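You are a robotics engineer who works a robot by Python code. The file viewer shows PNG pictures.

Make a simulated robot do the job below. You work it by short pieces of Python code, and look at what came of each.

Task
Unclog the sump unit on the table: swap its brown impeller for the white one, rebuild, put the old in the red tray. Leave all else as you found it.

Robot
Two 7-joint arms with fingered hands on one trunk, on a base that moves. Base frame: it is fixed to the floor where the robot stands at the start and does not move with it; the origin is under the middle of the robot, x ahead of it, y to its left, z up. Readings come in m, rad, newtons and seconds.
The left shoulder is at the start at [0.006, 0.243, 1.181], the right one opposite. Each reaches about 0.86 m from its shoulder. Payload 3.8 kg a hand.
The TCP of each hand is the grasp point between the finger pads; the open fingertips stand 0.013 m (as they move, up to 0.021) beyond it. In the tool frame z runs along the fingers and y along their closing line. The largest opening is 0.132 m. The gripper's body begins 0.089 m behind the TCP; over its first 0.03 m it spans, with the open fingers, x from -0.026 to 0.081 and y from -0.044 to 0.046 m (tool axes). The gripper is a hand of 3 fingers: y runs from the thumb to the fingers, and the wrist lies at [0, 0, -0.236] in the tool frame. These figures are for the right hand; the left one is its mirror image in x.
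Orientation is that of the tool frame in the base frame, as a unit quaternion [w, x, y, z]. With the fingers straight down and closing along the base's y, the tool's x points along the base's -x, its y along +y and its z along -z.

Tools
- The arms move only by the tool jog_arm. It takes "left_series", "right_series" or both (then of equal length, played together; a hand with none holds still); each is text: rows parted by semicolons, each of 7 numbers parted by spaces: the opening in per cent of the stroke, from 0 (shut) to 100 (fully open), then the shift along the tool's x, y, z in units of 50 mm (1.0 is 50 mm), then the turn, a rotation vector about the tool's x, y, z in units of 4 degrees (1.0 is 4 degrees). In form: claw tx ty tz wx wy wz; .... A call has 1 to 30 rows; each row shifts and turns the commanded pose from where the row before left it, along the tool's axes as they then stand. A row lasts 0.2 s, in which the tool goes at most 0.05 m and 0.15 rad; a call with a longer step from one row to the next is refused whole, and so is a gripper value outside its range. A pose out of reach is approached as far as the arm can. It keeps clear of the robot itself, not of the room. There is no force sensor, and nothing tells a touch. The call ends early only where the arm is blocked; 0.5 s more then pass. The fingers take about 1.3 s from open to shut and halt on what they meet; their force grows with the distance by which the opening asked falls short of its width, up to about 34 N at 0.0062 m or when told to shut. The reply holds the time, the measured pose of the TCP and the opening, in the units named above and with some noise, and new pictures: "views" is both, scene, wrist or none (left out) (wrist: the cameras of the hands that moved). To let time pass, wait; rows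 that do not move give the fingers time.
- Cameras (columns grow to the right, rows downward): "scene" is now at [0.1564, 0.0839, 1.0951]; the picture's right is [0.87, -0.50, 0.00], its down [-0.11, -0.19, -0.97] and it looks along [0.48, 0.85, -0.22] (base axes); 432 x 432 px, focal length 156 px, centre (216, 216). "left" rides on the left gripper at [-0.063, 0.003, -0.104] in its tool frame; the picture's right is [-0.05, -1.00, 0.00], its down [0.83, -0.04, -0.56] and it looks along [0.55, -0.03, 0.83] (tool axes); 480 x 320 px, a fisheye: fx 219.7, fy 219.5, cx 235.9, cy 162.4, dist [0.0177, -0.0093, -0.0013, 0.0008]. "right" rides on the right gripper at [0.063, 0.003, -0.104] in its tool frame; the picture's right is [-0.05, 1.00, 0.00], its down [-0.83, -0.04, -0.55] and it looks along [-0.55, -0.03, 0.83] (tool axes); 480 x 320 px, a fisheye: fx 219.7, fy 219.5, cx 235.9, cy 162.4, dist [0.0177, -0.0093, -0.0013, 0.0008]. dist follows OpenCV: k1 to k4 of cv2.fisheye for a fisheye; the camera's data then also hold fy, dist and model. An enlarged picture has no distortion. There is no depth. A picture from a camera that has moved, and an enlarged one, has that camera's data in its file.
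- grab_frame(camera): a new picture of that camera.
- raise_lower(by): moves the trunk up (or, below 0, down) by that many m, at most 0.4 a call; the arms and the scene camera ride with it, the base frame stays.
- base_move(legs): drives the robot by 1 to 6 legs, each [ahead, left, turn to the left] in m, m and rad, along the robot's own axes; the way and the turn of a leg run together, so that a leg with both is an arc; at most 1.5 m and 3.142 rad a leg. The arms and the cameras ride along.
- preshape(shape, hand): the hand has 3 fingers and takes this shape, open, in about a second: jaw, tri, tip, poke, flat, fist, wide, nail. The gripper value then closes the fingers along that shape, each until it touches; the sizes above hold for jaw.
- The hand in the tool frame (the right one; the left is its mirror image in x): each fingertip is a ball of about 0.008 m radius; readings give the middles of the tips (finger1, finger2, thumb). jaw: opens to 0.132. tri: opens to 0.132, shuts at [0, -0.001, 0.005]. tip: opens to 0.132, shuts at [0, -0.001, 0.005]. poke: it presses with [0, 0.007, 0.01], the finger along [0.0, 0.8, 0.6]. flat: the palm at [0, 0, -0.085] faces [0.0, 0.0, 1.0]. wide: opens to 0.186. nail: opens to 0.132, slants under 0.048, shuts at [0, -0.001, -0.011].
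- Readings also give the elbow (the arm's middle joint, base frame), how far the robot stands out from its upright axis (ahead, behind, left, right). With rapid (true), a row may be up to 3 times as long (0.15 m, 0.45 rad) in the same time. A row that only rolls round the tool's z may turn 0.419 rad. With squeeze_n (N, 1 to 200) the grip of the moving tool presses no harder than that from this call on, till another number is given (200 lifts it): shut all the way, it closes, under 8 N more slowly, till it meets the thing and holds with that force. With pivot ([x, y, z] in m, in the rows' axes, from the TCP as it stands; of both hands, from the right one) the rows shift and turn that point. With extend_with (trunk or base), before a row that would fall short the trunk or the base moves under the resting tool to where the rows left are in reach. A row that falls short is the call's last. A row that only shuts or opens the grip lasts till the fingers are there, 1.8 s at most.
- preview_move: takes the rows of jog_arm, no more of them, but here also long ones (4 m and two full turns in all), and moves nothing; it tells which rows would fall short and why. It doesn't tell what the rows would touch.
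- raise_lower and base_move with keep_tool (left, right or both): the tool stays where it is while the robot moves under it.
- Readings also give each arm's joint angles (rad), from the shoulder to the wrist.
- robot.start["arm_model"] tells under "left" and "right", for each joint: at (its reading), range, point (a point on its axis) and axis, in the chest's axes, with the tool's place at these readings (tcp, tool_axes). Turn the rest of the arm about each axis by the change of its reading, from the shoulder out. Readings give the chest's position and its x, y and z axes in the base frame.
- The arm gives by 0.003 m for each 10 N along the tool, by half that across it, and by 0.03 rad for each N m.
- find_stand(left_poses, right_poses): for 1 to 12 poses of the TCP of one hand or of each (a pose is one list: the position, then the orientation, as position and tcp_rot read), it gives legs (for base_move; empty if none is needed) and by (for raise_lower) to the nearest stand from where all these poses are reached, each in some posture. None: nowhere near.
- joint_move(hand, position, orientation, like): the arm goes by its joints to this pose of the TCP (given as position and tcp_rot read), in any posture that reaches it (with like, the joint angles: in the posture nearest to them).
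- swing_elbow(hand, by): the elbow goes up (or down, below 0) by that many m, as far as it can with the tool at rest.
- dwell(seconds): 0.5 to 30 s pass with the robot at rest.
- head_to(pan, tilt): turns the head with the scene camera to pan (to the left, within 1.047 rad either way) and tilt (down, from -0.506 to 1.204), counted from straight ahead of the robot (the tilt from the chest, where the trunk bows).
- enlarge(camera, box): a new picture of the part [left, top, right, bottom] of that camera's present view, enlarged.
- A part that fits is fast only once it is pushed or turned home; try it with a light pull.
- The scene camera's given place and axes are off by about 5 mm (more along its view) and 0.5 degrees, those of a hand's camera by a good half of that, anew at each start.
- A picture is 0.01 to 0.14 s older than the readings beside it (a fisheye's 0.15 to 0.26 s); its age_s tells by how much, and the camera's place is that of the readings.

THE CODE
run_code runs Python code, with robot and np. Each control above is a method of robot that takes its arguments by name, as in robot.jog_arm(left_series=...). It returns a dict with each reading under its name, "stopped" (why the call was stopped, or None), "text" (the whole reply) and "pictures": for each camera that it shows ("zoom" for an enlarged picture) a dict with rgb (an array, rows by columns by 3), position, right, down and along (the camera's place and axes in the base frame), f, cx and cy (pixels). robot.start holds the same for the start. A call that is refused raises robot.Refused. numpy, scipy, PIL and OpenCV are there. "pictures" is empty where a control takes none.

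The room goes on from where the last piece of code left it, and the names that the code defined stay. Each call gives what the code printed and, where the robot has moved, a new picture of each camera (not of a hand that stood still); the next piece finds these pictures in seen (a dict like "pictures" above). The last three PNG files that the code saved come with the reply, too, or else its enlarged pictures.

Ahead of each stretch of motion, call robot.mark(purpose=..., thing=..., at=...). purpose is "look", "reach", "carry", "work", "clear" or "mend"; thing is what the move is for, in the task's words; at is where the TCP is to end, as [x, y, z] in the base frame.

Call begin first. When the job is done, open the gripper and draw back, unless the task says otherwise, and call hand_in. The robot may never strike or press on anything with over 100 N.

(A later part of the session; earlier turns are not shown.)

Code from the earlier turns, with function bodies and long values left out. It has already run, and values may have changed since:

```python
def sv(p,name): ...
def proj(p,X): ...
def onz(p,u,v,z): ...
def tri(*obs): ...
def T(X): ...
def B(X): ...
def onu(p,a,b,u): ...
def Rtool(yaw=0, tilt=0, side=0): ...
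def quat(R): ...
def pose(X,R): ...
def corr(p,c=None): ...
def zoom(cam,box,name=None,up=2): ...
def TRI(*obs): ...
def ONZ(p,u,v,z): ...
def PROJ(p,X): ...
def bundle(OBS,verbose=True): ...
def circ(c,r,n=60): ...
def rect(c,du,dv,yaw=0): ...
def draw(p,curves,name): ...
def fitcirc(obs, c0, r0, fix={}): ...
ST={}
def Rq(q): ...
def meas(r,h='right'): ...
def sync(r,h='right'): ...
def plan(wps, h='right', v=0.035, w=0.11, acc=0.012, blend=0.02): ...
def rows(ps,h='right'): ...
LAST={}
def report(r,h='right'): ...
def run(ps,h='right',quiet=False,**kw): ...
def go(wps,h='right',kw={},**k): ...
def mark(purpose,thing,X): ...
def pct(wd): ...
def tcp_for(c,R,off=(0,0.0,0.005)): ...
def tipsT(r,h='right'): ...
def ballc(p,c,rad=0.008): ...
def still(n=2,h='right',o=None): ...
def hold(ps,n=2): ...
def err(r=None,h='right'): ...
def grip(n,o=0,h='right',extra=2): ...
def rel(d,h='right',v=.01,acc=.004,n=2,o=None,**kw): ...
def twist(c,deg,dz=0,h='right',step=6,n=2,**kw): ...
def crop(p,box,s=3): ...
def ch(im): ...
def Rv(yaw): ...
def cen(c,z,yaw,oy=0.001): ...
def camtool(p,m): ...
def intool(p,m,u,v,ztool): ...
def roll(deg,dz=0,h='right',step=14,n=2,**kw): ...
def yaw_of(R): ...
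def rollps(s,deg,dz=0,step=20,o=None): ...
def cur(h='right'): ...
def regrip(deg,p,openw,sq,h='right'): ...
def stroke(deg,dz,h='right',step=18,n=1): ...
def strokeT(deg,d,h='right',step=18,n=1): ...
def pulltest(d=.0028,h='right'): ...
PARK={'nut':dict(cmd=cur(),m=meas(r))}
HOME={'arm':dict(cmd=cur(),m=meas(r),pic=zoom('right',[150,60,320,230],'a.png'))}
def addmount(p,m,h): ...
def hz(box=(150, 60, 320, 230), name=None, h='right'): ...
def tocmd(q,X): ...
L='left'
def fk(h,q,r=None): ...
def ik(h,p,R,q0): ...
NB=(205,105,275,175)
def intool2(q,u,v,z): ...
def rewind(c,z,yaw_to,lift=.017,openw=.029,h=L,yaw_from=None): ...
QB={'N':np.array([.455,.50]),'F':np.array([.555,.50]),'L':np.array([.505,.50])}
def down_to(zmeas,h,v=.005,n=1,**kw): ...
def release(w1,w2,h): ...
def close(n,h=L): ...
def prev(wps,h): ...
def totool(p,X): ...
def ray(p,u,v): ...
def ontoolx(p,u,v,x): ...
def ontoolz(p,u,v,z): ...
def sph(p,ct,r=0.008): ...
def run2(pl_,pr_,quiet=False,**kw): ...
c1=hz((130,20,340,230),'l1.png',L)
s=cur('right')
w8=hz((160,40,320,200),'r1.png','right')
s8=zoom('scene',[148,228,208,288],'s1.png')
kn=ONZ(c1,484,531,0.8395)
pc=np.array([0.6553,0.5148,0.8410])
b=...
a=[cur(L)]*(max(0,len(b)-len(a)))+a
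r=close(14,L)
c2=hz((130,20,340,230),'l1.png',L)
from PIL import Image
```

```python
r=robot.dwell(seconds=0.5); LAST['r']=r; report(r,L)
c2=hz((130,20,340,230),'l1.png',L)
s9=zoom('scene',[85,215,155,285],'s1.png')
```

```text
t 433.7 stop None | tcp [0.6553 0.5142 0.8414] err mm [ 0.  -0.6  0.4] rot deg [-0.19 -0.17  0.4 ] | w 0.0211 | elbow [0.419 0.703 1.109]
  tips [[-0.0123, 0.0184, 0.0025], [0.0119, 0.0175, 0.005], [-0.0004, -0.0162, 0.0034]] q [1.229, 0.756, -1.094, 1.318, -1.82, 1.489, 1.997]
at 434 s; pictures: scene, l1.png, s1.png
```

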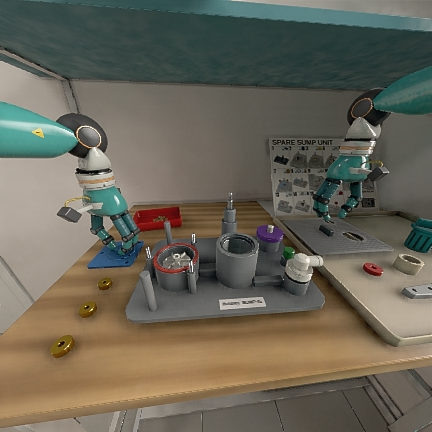

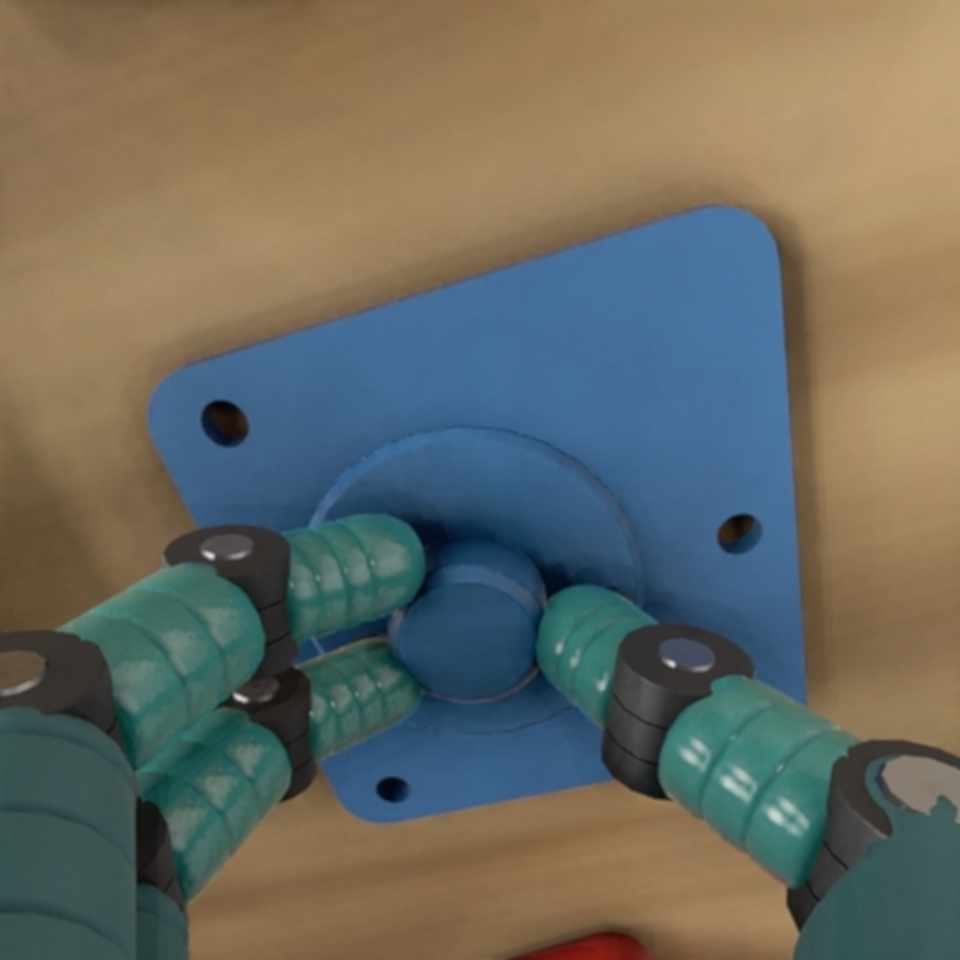

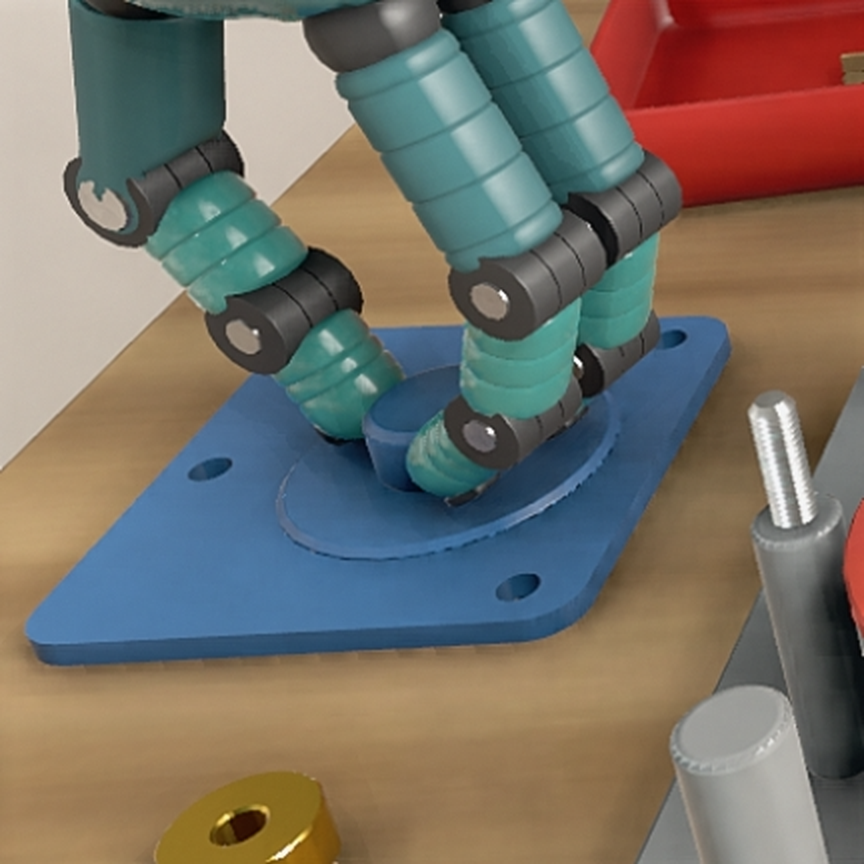

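```python
STUD=np.array([[0.5048,0.3326],[0.5822,0.331],[0.5457,0.4057]])
def fit2(A,Bp):
    A=np.array(A)[:,:2];Bp=np.array(Bp)[:,:2]; a=A-A.mean(0); b=Bp-Bp.mean(0)
    th=np.arctan2((a[:,0]*b[:,1]-a[:,1]*b[:,0]).sum(),(a*b).sum()); Q=np.array([[np.cos(th),-np.sin(th)],[np.sin(th),np.cos(th)]])
    t=Bp.mean(0)-Q@A.mean(0); return np.degrees(th),Q,t,((A@Q.T+t-Bp)*1000).round(1)
H=np.array([ONZ(c2,*q,0.8253) for q in [(225,423),(393,789),(739,533)]]); print(H)
th,Q,t,res=fit2(H,STUD); tc=Q@c2['m'][0][:2]+t; print(th,tc,res)
YC2=160+th
mark('carry','blue cover',[tc[0],tc[1],0.9135])
wps=[((0.655,0.515,0.948),None,None),((0.575,0.40,0.952),Rv(YC2),None),((tc[0]-.0003,tc[1]-.0002,0.948),None,None),((tc[0]-.0003,tc[1]-.0002,0.9385),None,None)]
r=run(hold(plan(wps,L,v=.035,acc=.01,blend=.015),3),L)
c3=hz((130,20,340,230),'l1.png',L)
s9=zoom('scene',[130,205,230,305],'s1.png')
```

```text
[[0.6157 0.4835 0.8253]
 [0.693  0.4825 0.8253]
 [0.6562 0.5569 0.8253]]
-0.3812214198594455 [0.5447 0.363 ] [[ 0.  -0.1]
 [-0.1  0.1]
 [ 0.1  0. ]]
t 436.7 stop None | tcp [0.5442 0.3611 0.938 ] err mm [-0.2 -1.6 -0.5] rot deg [-0.15 -0.06  0.21] | w 0.021 | elbow [0.452 0.648 1.14 ]
  tips [[-0.0123, 0.0184, 0.0025], [0.0119, 0.0175, 0.005], [-0.0004, -0.0162, 0.0034]] q [1.396, 0.607, -1.077, 1.724, -1.737, 1.707, 2.567]
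at 437 s; pictures: scene, left, l1.png, s1.png
```

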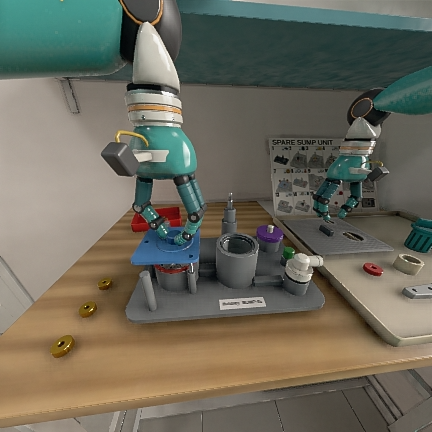

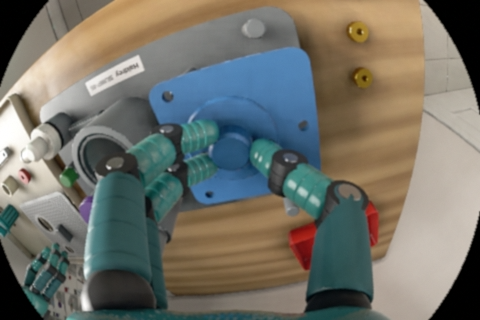

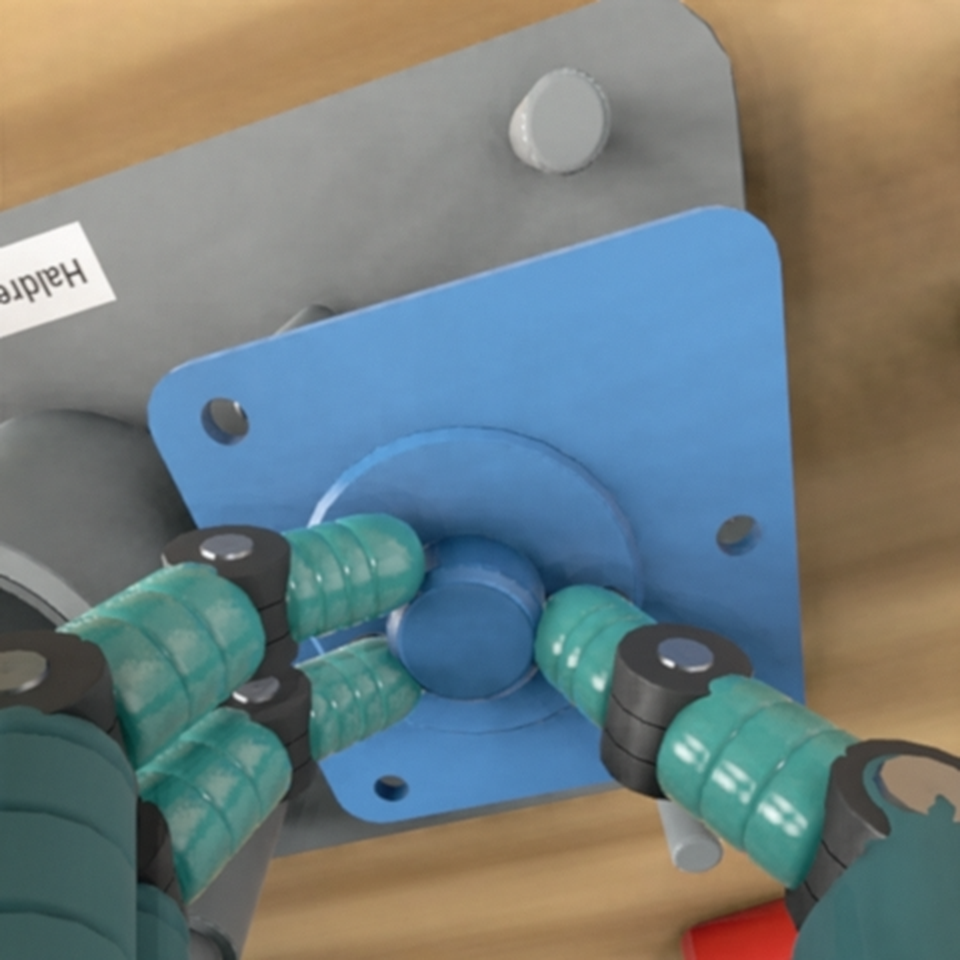

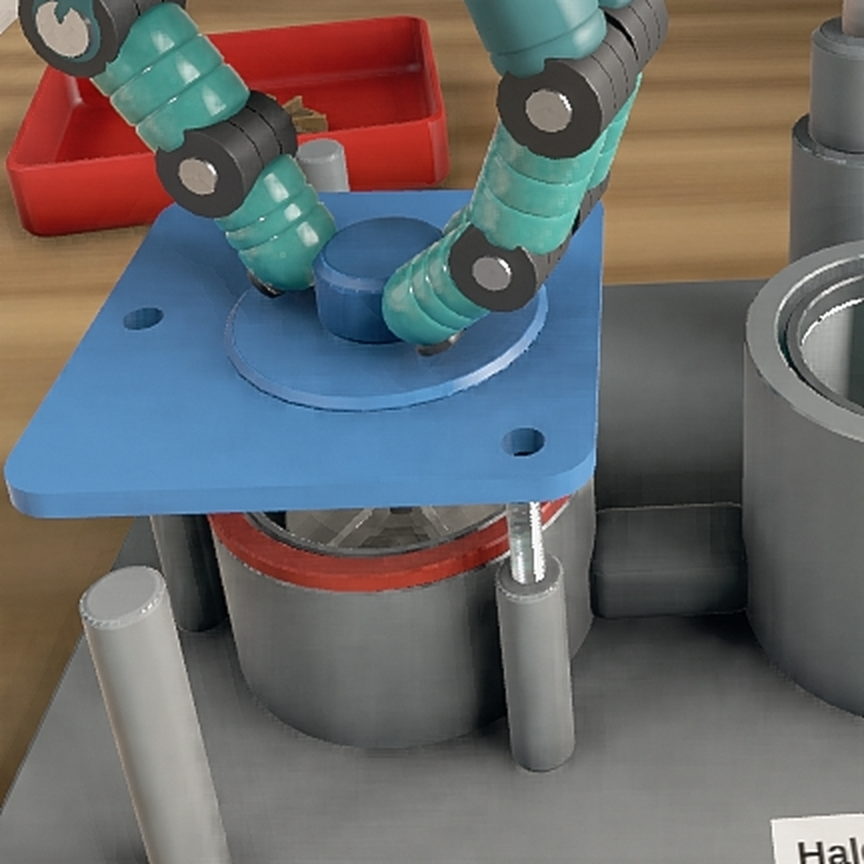

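```python
hp=HOME['cover']['pic']
PN0=ONZ(hp,607,112,.9155); PF0=ONZ(hp,728,947,.9155); print(PN0,PF0)
S0=np.array([ONZ(hp,*q,.912) for q in [(215,457),(399,843),(780,578)]]); print(S0)
PN1=ONZ(c3,567,120,.9155); PF1=ONZ(c3,697,853,.9155); print(PN1,PF1)
zt=c3['m'][0][2]-0.0162
H=np.array([ONZ(c3,*q,zt) for q in [(224,420),(391,787),(738,535)]]); print(H)
print('scene holes',ONZ(s9,523,441,zt),ONZ(s9,142,318,zt),'scene post',ONZ(s9,122,595,.9155),ONZ(s9,322,148,.9155),'stud N base',TRI((s9,530,577),(hp,247,420)))
print('tri holes',TRI((c3,224,420),(s9,523,441)),TRI((c3,738,535),(s9,142,318)),'post',TRI((c3,567,120),(s9,122,595)),TRI((c3,697,853),(s9,322,148)))
th,Q,t,res=fit2([PN0,PF0],[PN1,PF1]); S1=S0[:,:2]@Q.T+t; print(th,res,S1)
th,Q,t,res=fit2(H,S1); print('move',th,Q@c3['m'][0][:2]+t-c3['m'][0][:2],res)
th,Q,t,res=fit2(H,STUD); print('move abs',th,Q@c3['m'][0][:2]+t-c3['m'][0][:2],res)
```

```text
[0.4836 0.3914 0.9155] [0.6266 0.3869 0.9155]
[[0.5065 0.3318 0.912 ]
 [0.5836 0.331  0.912 ]
 [0.5473 0.4052 0.912 ]]
[0.4825 0.3907 0.9155] [0.6248 0.3862 0.9155]
[[0.5038 0.3309 0.9218]
 [0.5809 0.329  0.9218]
 [0.5458 0.4037 0.9218]]
scene holes [0.5041 0.3319 0.9218] [0.5474 0.4061 0.9218] scene post [0.4819 0.3915 0.9155] [0.6288 0.3871 0.9155] stud N base (array([0.5062, 0.3316, 0.8904]), [0.0014, 0.0014])
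tri holes (array([0.5036, 0.3316, 0.9225]), [0.0004, 0.0004]) (array([0.5444, 0.4041, 0.924 ]), [0.0008, 0.0008]) post (array([0.4824, 0.3911, 0.9152]), [0.0005, 0.0005]) (array([0.6212, 0.3858, 0.9191]), [0.0004, 0.0004])
0.020186124798824697 [[-0.4  0. ]
 [ 0.4 -0. ]] [[0.5051 0.3311]
 [0.5823 0.3304]
 [0.5459 0.4045]]
move 0.9298356031655497 [0.0008 0.0008] [[ 0.  -0.1]
 [-0.1 -0. ]
 [ 0.   0.1]]
move abs 0.6481166748341435 [0.0006 0.0019] [[ 0.  -0.3]
 [-0.3  0.3]
 [ 0.3 -0. ]]
at 437 s; pictures: none, as the robot has not moved
```

```python
YC2+=0.7
p=ST[L]['p']+[0.0008,0.0011,0]
r=run(hold(plan([(p+[0,0,-.003],Rv(YC2),None),(p+[0,0,-.0085],None,None)],L,v=.003,acc=.002,blend=.001),2),L)
c4=hz((130,20,340,230),'l1.png',L)
s9=zoom('scene',[130,205,230,305],'s1.png')
```

```text
t 438.0 stop None | tcp [0.5462 0.3623 0.9311] err mm [ 1.  -1.5  1.1] rot deg [-0.15 -0.06  0.43] | w 0.021 | elbow [0.448 0.645 1.135]
  tips [[-0.0123, 0.0184, 0.0025], [0.0119, 0.0175, 0.005], [-0.0004, -0.0162, 0.0034]] q [1.382, 0.607, -1.084, 1.721, -1.751, 1.695, 2.573]
at 438 s; pictures: scene, left, l1.png, s1.png
```

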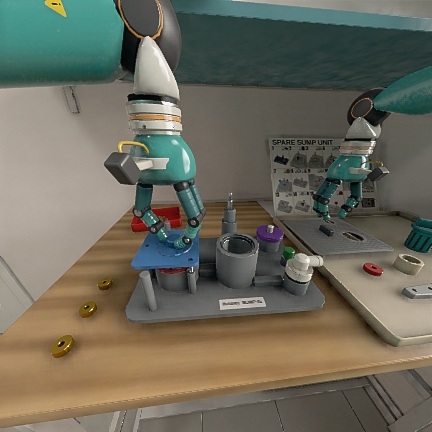

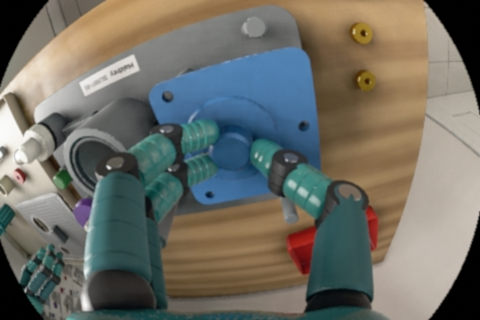

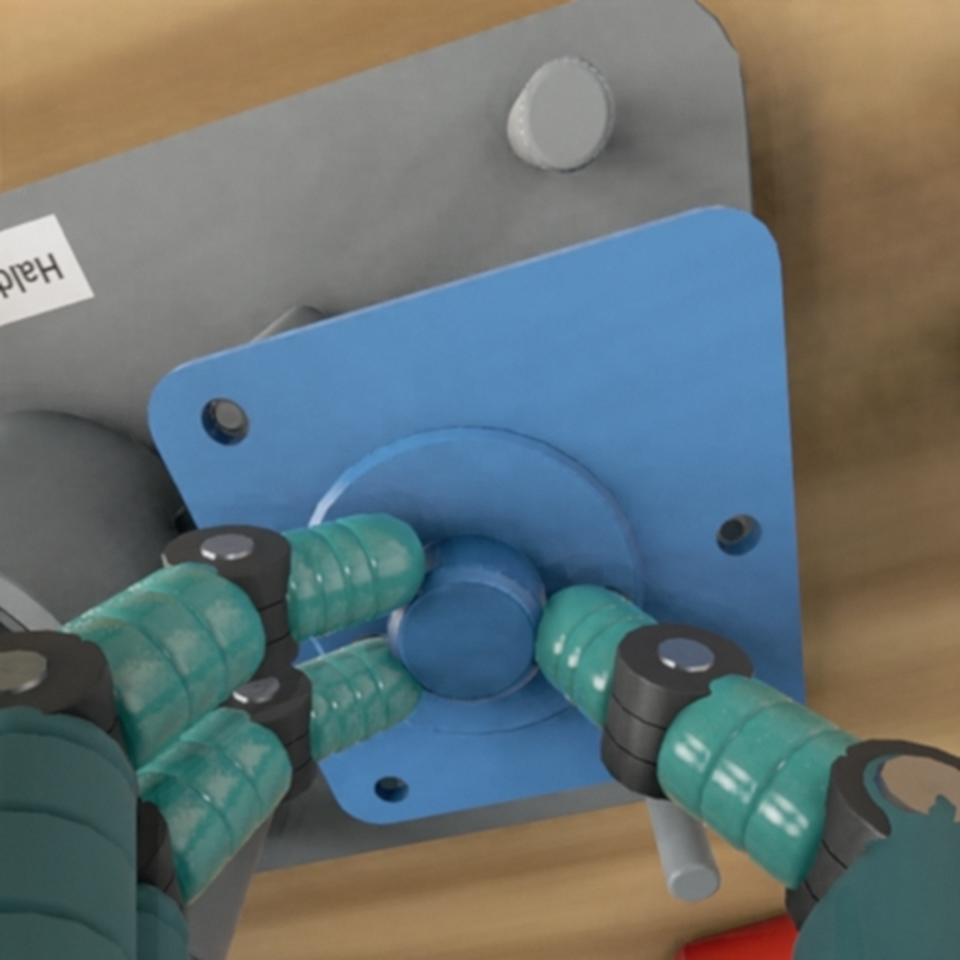

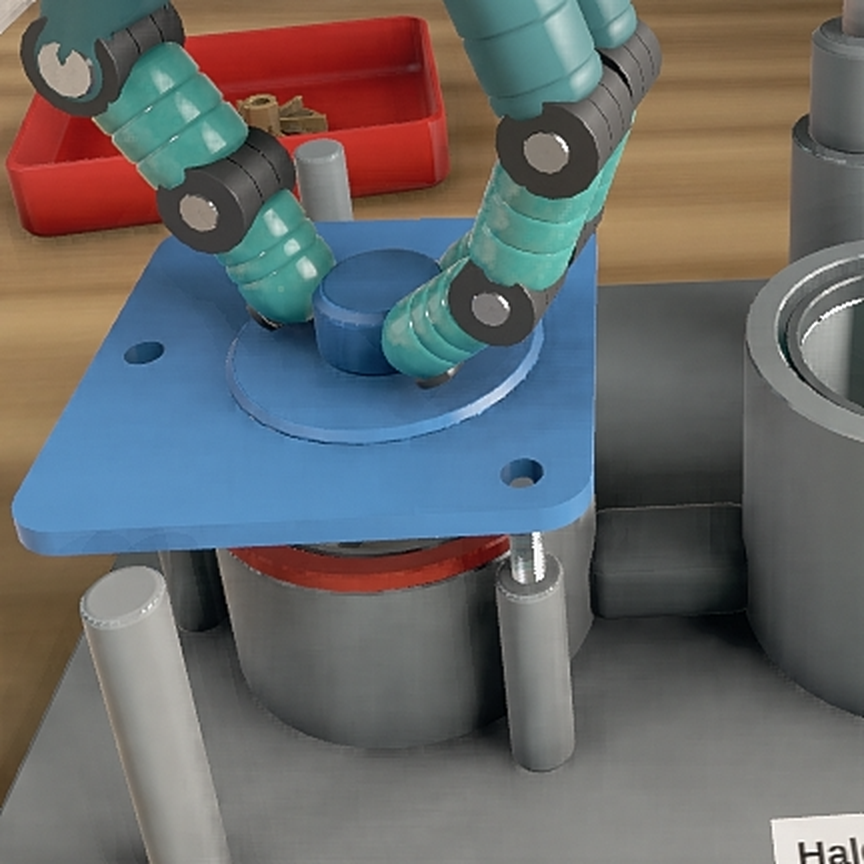

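```python
p=ST[L]['p'].copy(); p[2]=0.9112
r=run(hold(plan([(p,None,None)],L,v=.005,acc=.003),2),L)
c5=hz((130,20,340,230),'l1.png',L)
s9=zoom('scene',[130,205,230,305],'s1.png')
```

```text
t 439.5 stop None | tcp [0.5455 0.3628 0.912 ] err mm [ 0.4 -1.   0.8] rot deg [-0.15 -0.06  0.43] | w 0.0208 | elbow [0.446 0.645 1.126]
  tips [[-0.0122, 0.0168, 0.0032], [0.0118, 0.0175, 0.0048], [0.0001, -0.0168, 0.0041]] q [1.358, 0.6, -1.105, 1.712, -1.78, 1.669, 2.566]
at 440 s; pictures: scene, left, l1.png, s1.png
```

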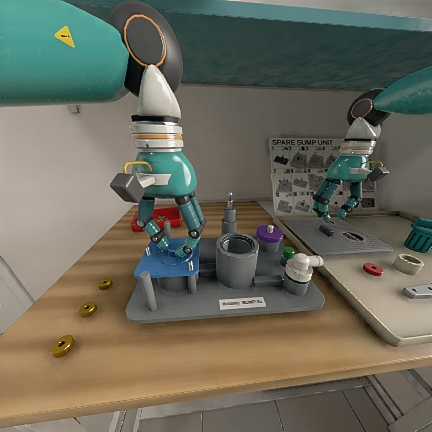

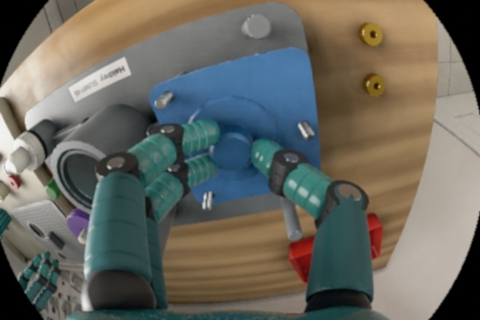

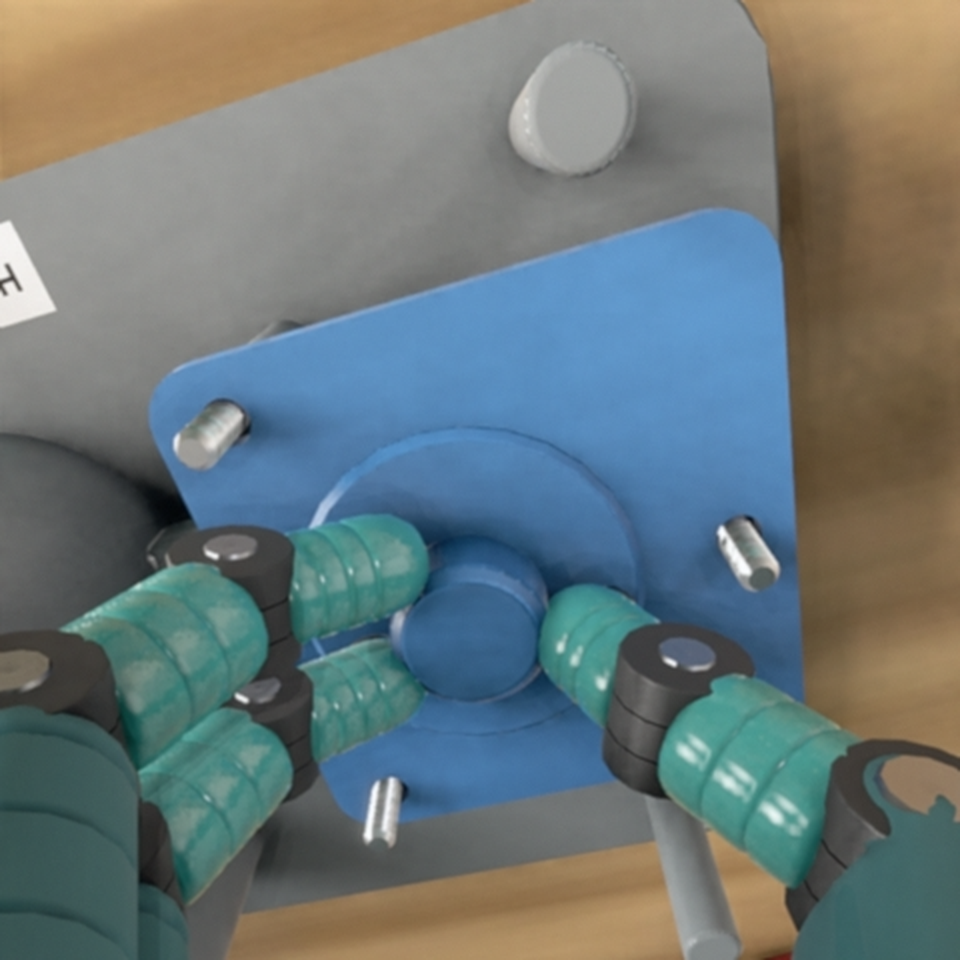

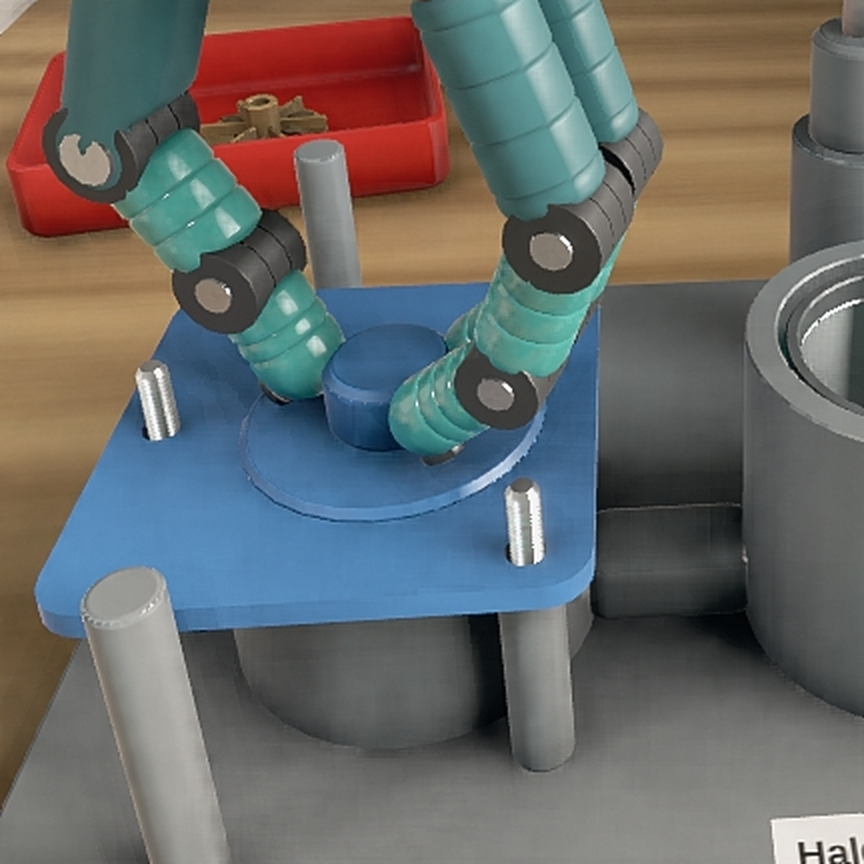

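```python
for k in 'FLN': print(k,PARK[k]['cmd'][0],round(yaw_of(PARK[k]['cmd'][1]),1),PARK[k]['m'][0], list(PARK[k].keys()))
print(QB, NB)
pF=PARK['F']['cmd'][0]
mark('reach','brass nut',[pF[0],pF[1],0.836])
release(0.026,0.032,L)
s=cur(L)
wps=[(s[0]+[0,0,.028],None,pct(.033)),((0.55,0.47,0.935),Rv(156),None),((pF[0],pF[1],0.90),Rv(155),None),((pF[0],pF[1],0.858),None,None)]
r=run([s]+hold(plan(wps,L,v=.035,acc=.01,blend=.02),2),L)
n1=hz((150,50,330,230),'l1.png',L)
s9=zoom('scene',[130,205,230,305],'s1.png')
```

```text
F [0.555  0.5    0.8359] 150.0 [0.553  0.4996 0.8365] ['cmd', 'm', 'pic']
L [0.505  0.5    0.8354] 165.0 [0.5033 0.4992 0.8359] ['cmd', 'm', 'pic']
N [0.455  0.5    0.8382] 150.0 [0.4536 0.5008 0.8349] ['cmd', 'm', 'pic']
{'N': array([0.455, 0.5  ]), 'F': array([0.555, 0.5  ]), 'L': array([0.505, 0.5  ])} (205, 105, 275, 175)
t 443.7 stop None | tcp [0.5541 0.4982 0.8577] err mm [-0.9 -1.8 -0.3] rot deg [-0.2  -0.16  0.36] | w 0.0318 | elbow [0.392 0.751 1.11 ]
  tips [[-0.0116, 0.0237, 0.0058], [0.0119, 0.0242, 0.0058], [0.0, -0.0259, 0.0043]] q [1.145, 0.913, -1.084, 1.813, -1.829, 1.543, 2.231]
at 444 s; pictures: scene, left, l1.png, s1.png
```

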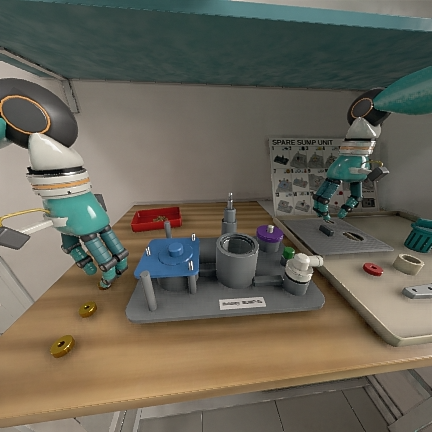

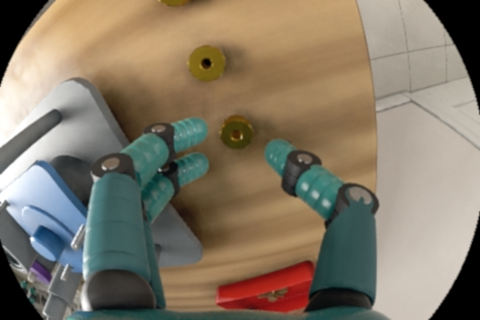

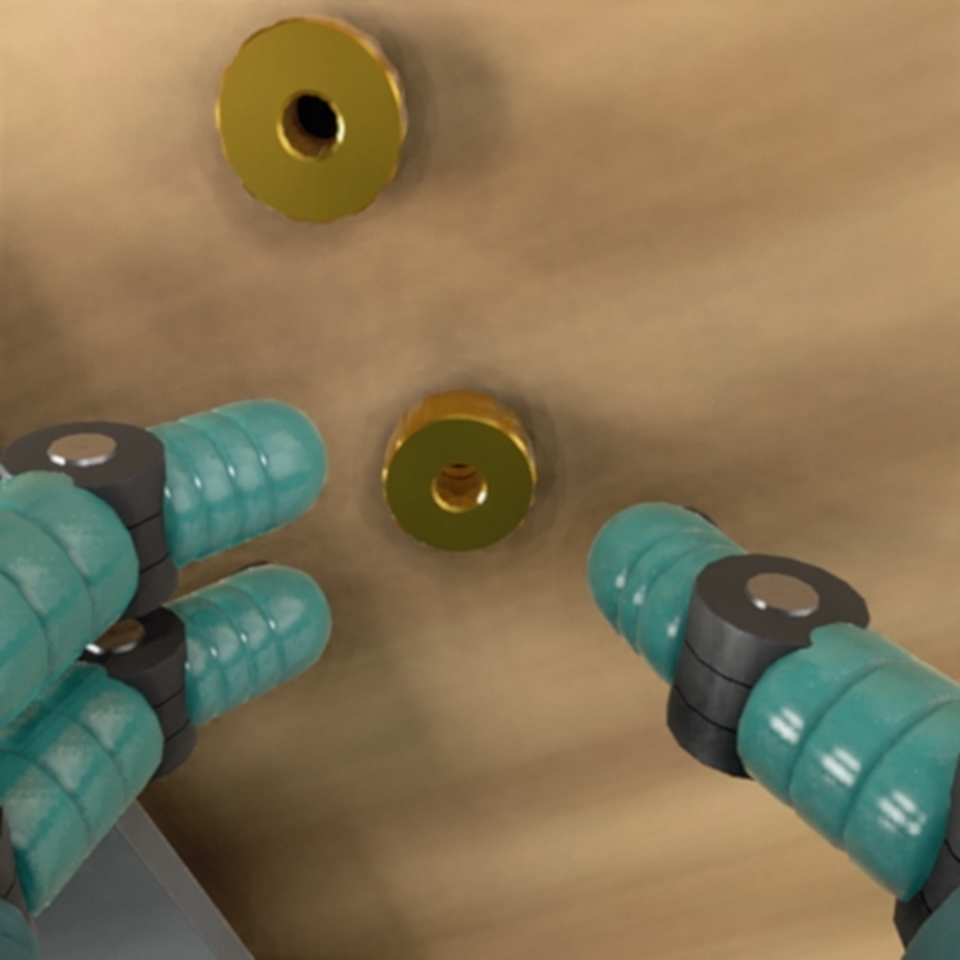

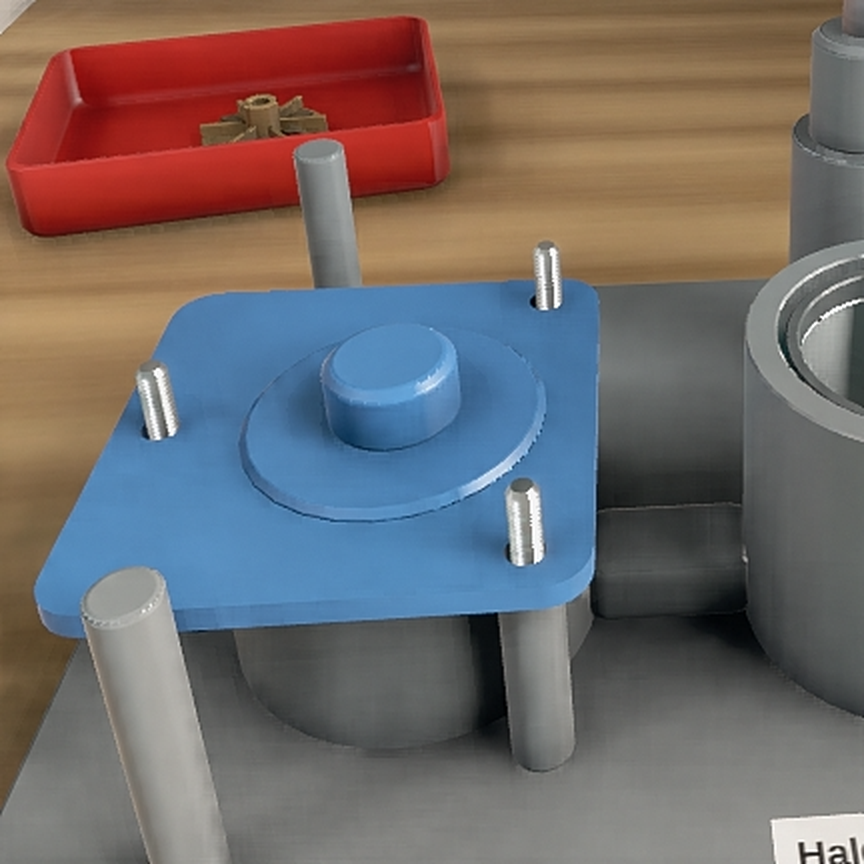

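```python
def pick_nut(pic,px,ztop=0.8334,dz=0.003,sq=10):
    X=ONZ(pic,*px,ztop); c=tocmd(pic,X); print('nut',X,'in tool',totool(pic,X).round(4))
    R_=ST[L]['R']; p=c-T(R_@np.array([0,0.0005,0])); p[2]=ztop+dz-0.0006
    r=run(hold(plan([(p,None,None)],L,v=.01,acc=.004),1),L,quiet=True)
    r=run([(ST[L]['p'],ST[L]['R'],0)]*4,L,squeeze_n=sq)
    return r
r=pick_nut(n1,(460,486))
g1=hz(NB,'l1.png',L)
cF=np.array([0.5829,0.3301]); cN=np.array([0.506,0.3325]); cL=np.array([0.546,0.4052])
mark('carry','brass nut',[cF[0],cF[1],0.917])
s=cur(L)
wps=[(np.r_[s[0][:2],0.94],None,None),((cF[0]-.004,cF[1]+.02,0.946),Rv(158),None),((cF[0],cF[1],0.944),None,None),((cF[0],cF[1],0.933),None,None)]
r=run(hold(plan(wps,L,v=.04,acc=.012,blend=.025),3),L)
g2=hz((150,50,330,230),'l2.png',L)
s10=zoom('scene',[168,212,218,262],'s1.png')
```

```text
nut [0.554  0.4981 0.8334] in tool [-0.0001  0.0001  0.0243]
t 446.8 stop None | tcp [0.5545 0.499  0.836 ] err mm [-0.6 -1.3  0.2] rot deg [-0.2  -0.16  0.36] | w 0.0133 | elbow [0.389 0.747 1.1  ]
  tips [[-0.0119, 0.0143, 0.0053], [0.0117, 0.0135, 0.0044], [0.0001, -0.016, 0.004]] q [1.115, 0.895, -1.103, 1.789, -1.868, 1.51, 2.22]
t 449.5 stop None | tcp [0.5828 0.3296 0.9332] err mm [-0.1 -0.5  0.2] rot deg [-0.09 -0.21  0.34] | w 0.0133 | elbow [0.458 0.603 1.144]
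  tips [[-0.0126, 0.0123, 0.0049], [0.0117, 0.0135, 0.0044], [0.0001, -0.016, 0.004]] q [1.449, 0.485, -1.094, 1.487, -1.765, 1.682, 2.435]
at 450 s; pictures: scene, left, l1.png, l2.png, s1.png
```

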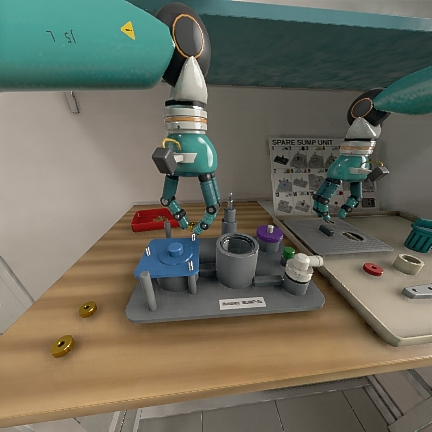

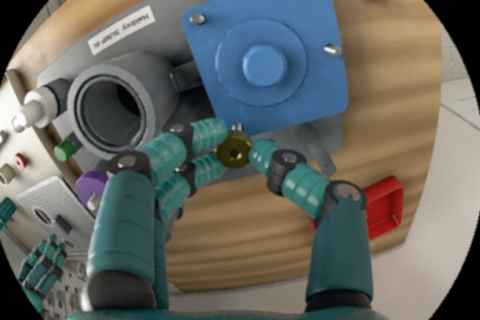

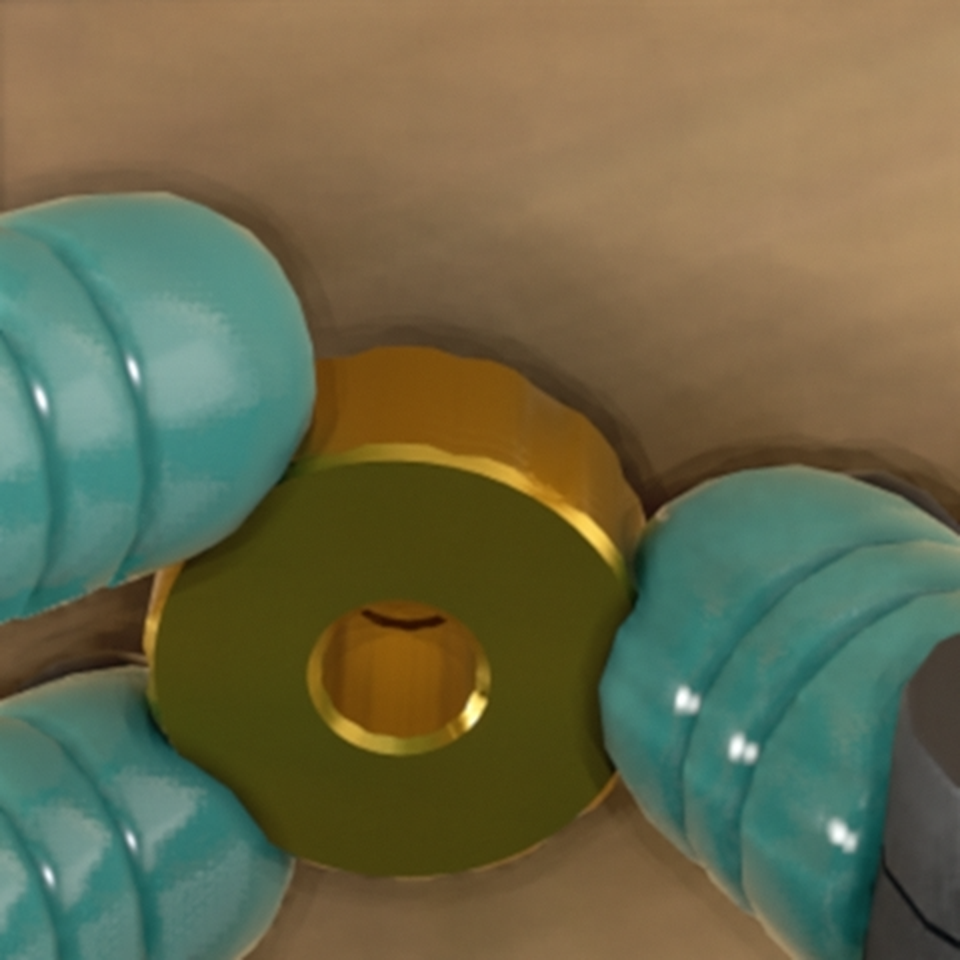

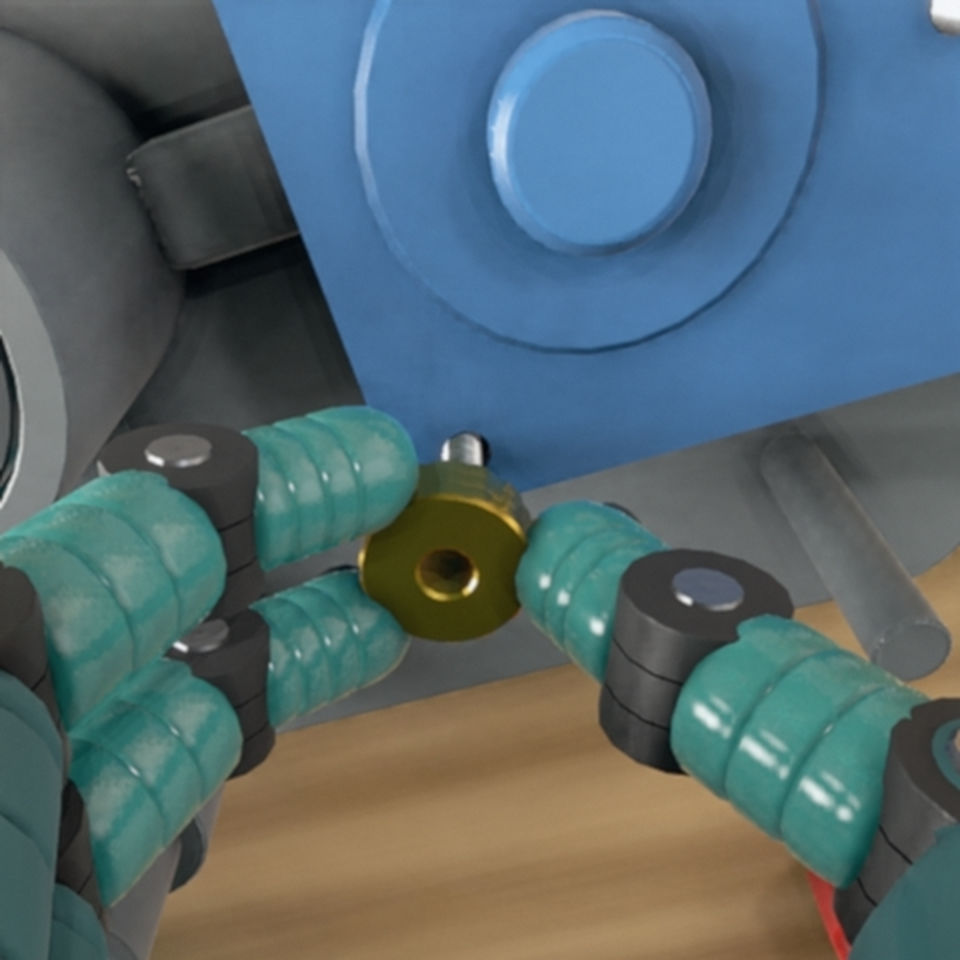

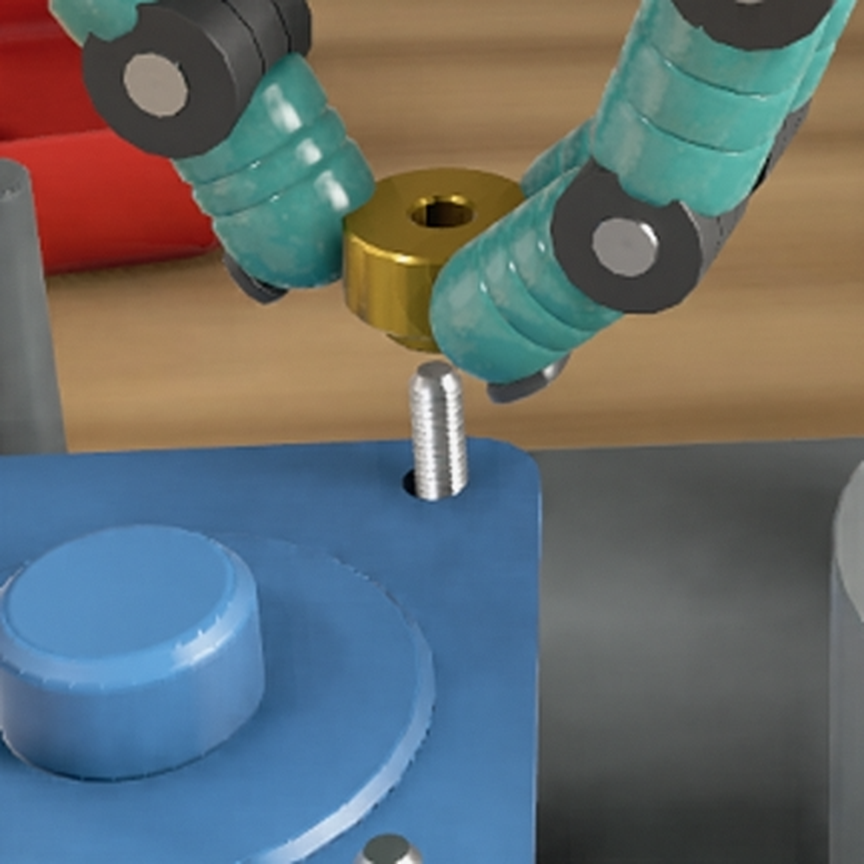

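```python
def nut_off(g,s,hole_h,base_h,hole_s,top_s,dz=0.0026):
    zt=g['m'][0][2]-dz
    a=ONZ(g,*hole_h,zt); b=ONZ(g,*base_h,0.8973); print('hand: nut',a,'stud',b,'move mm',((b-a)[:2]*1000).round(1),'nut in tool',totool(g,a).round(4))
    a2=ONZ(s,*hole_s,zt); b2=ONZ(s,*top_s,0.912); print('scene: nut',a2,'stud',b2,'move mm',((b2-a2)[:2]*1000).round(1))
    print('tri',TRI((g,*hole_h),(s,*hole_s)))
nut_off(g2,s10,(448,575),(463,452),(443,211),(434,370))
```

```text
hand: nut [0.5838 0.3275 0.9306] stud [0.5828 0.33   0.8973] move mm [-1.   2.4] nut in tool [0.0017 0.0015 0.0026]
scene: nut [0.5855 0.3289 0.9306] stud [0.5827 0.3309 0.912 ] move mm [-2.8  2. ]
tri (array([0.5826, 0.3283, 0.9323]), [0.0004, 0.0004])
at 450 s; pictures: none, as the robot has not moved
```

```python
p=ST[L]['p']+[-0.0007,0.0021,0]
r=run(hold(plan([(p+[0,0,-.002],None,None),(p+[0,0,-.009],None,None)],L,v=.003,acc=.002,blend=.001),2),L)
g3=hz(NB,'l1.png',L)
s11=zoom('scene',[168,212,218,262],'s1.png')
```

```text
t 451.0 stop None | tcp [0.5819 0.331  0.9285] err mm [-0.3 -1.2  4.5] rot deg [-0.14 -0.32  0.34] | w 0.0133 | elbow [0.459 0.603 1.14 ]
  tips [[-0.0126, 0.0123, 0.0049], [0.0117, 0.0135, 0.0044], [0.0001, -0.016, 0.004]] q [1.435, 0.487, -1.101, 1.491, -1.773, 1.672, 2.433]
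at 451 s; pictures: scene, left, l1.png, s1.png
```

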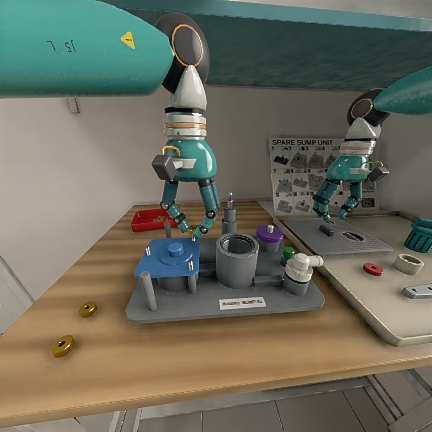

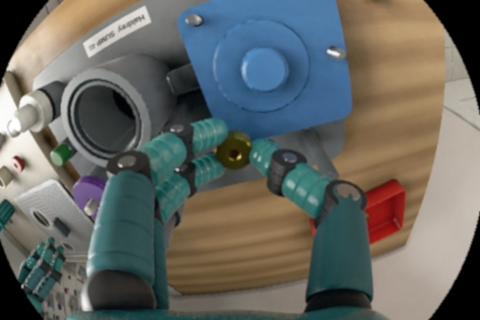

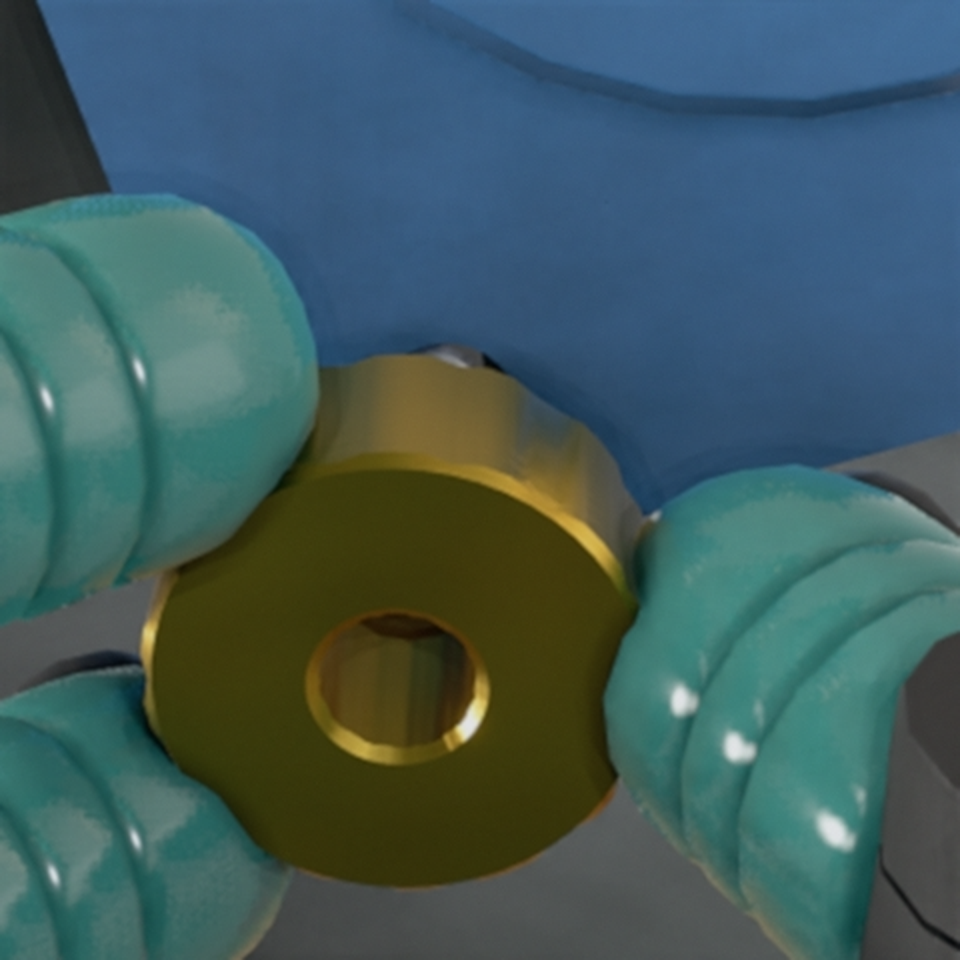

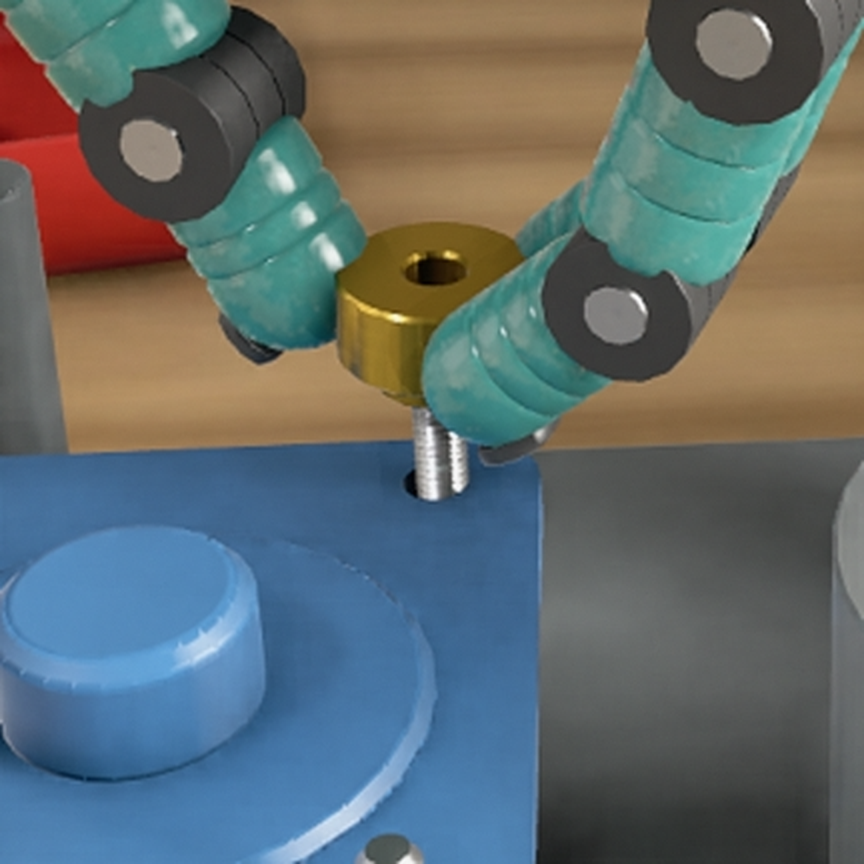

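```python
print(TRI((g3,398,688),(s11,436,269)))
zt=0.9265
print('hand nut',ONZ(g3,398,688,zt),'scene nut',ONZ(s11,436,269,zt))
print('scene stud base',ONZ(s11,441,486,.8973),'top',ONZ(s10,434,370,.912))
draw(g3,[circ([.5826,.3306,.8973],.003),circ([.5826,.3306,.912],.003),circ(ONZ(g3,398,688,zt),.011),circ([.5449,.3605,.8988],.03)],'l2.png')
draw(g2,[circ([.5828,.330,.8973],.003),circ([.5828,.330,.912],.003),circ(ONZ(g2,448,575,.9315),.011)],'l3.png')
```

```text
(array([0.5832, 0.3293, 0.9251]), [0.0008, 0.0008])
hand nut [0.5827 0.3288 0.9265] scene nut [0.58   0.3299 0.9265]
scene stud base [0.5816 0.331  0.8973] top [0.5827 0.3309 0.912 ]
at 451 s; pictures: l2.png, l3.png
```

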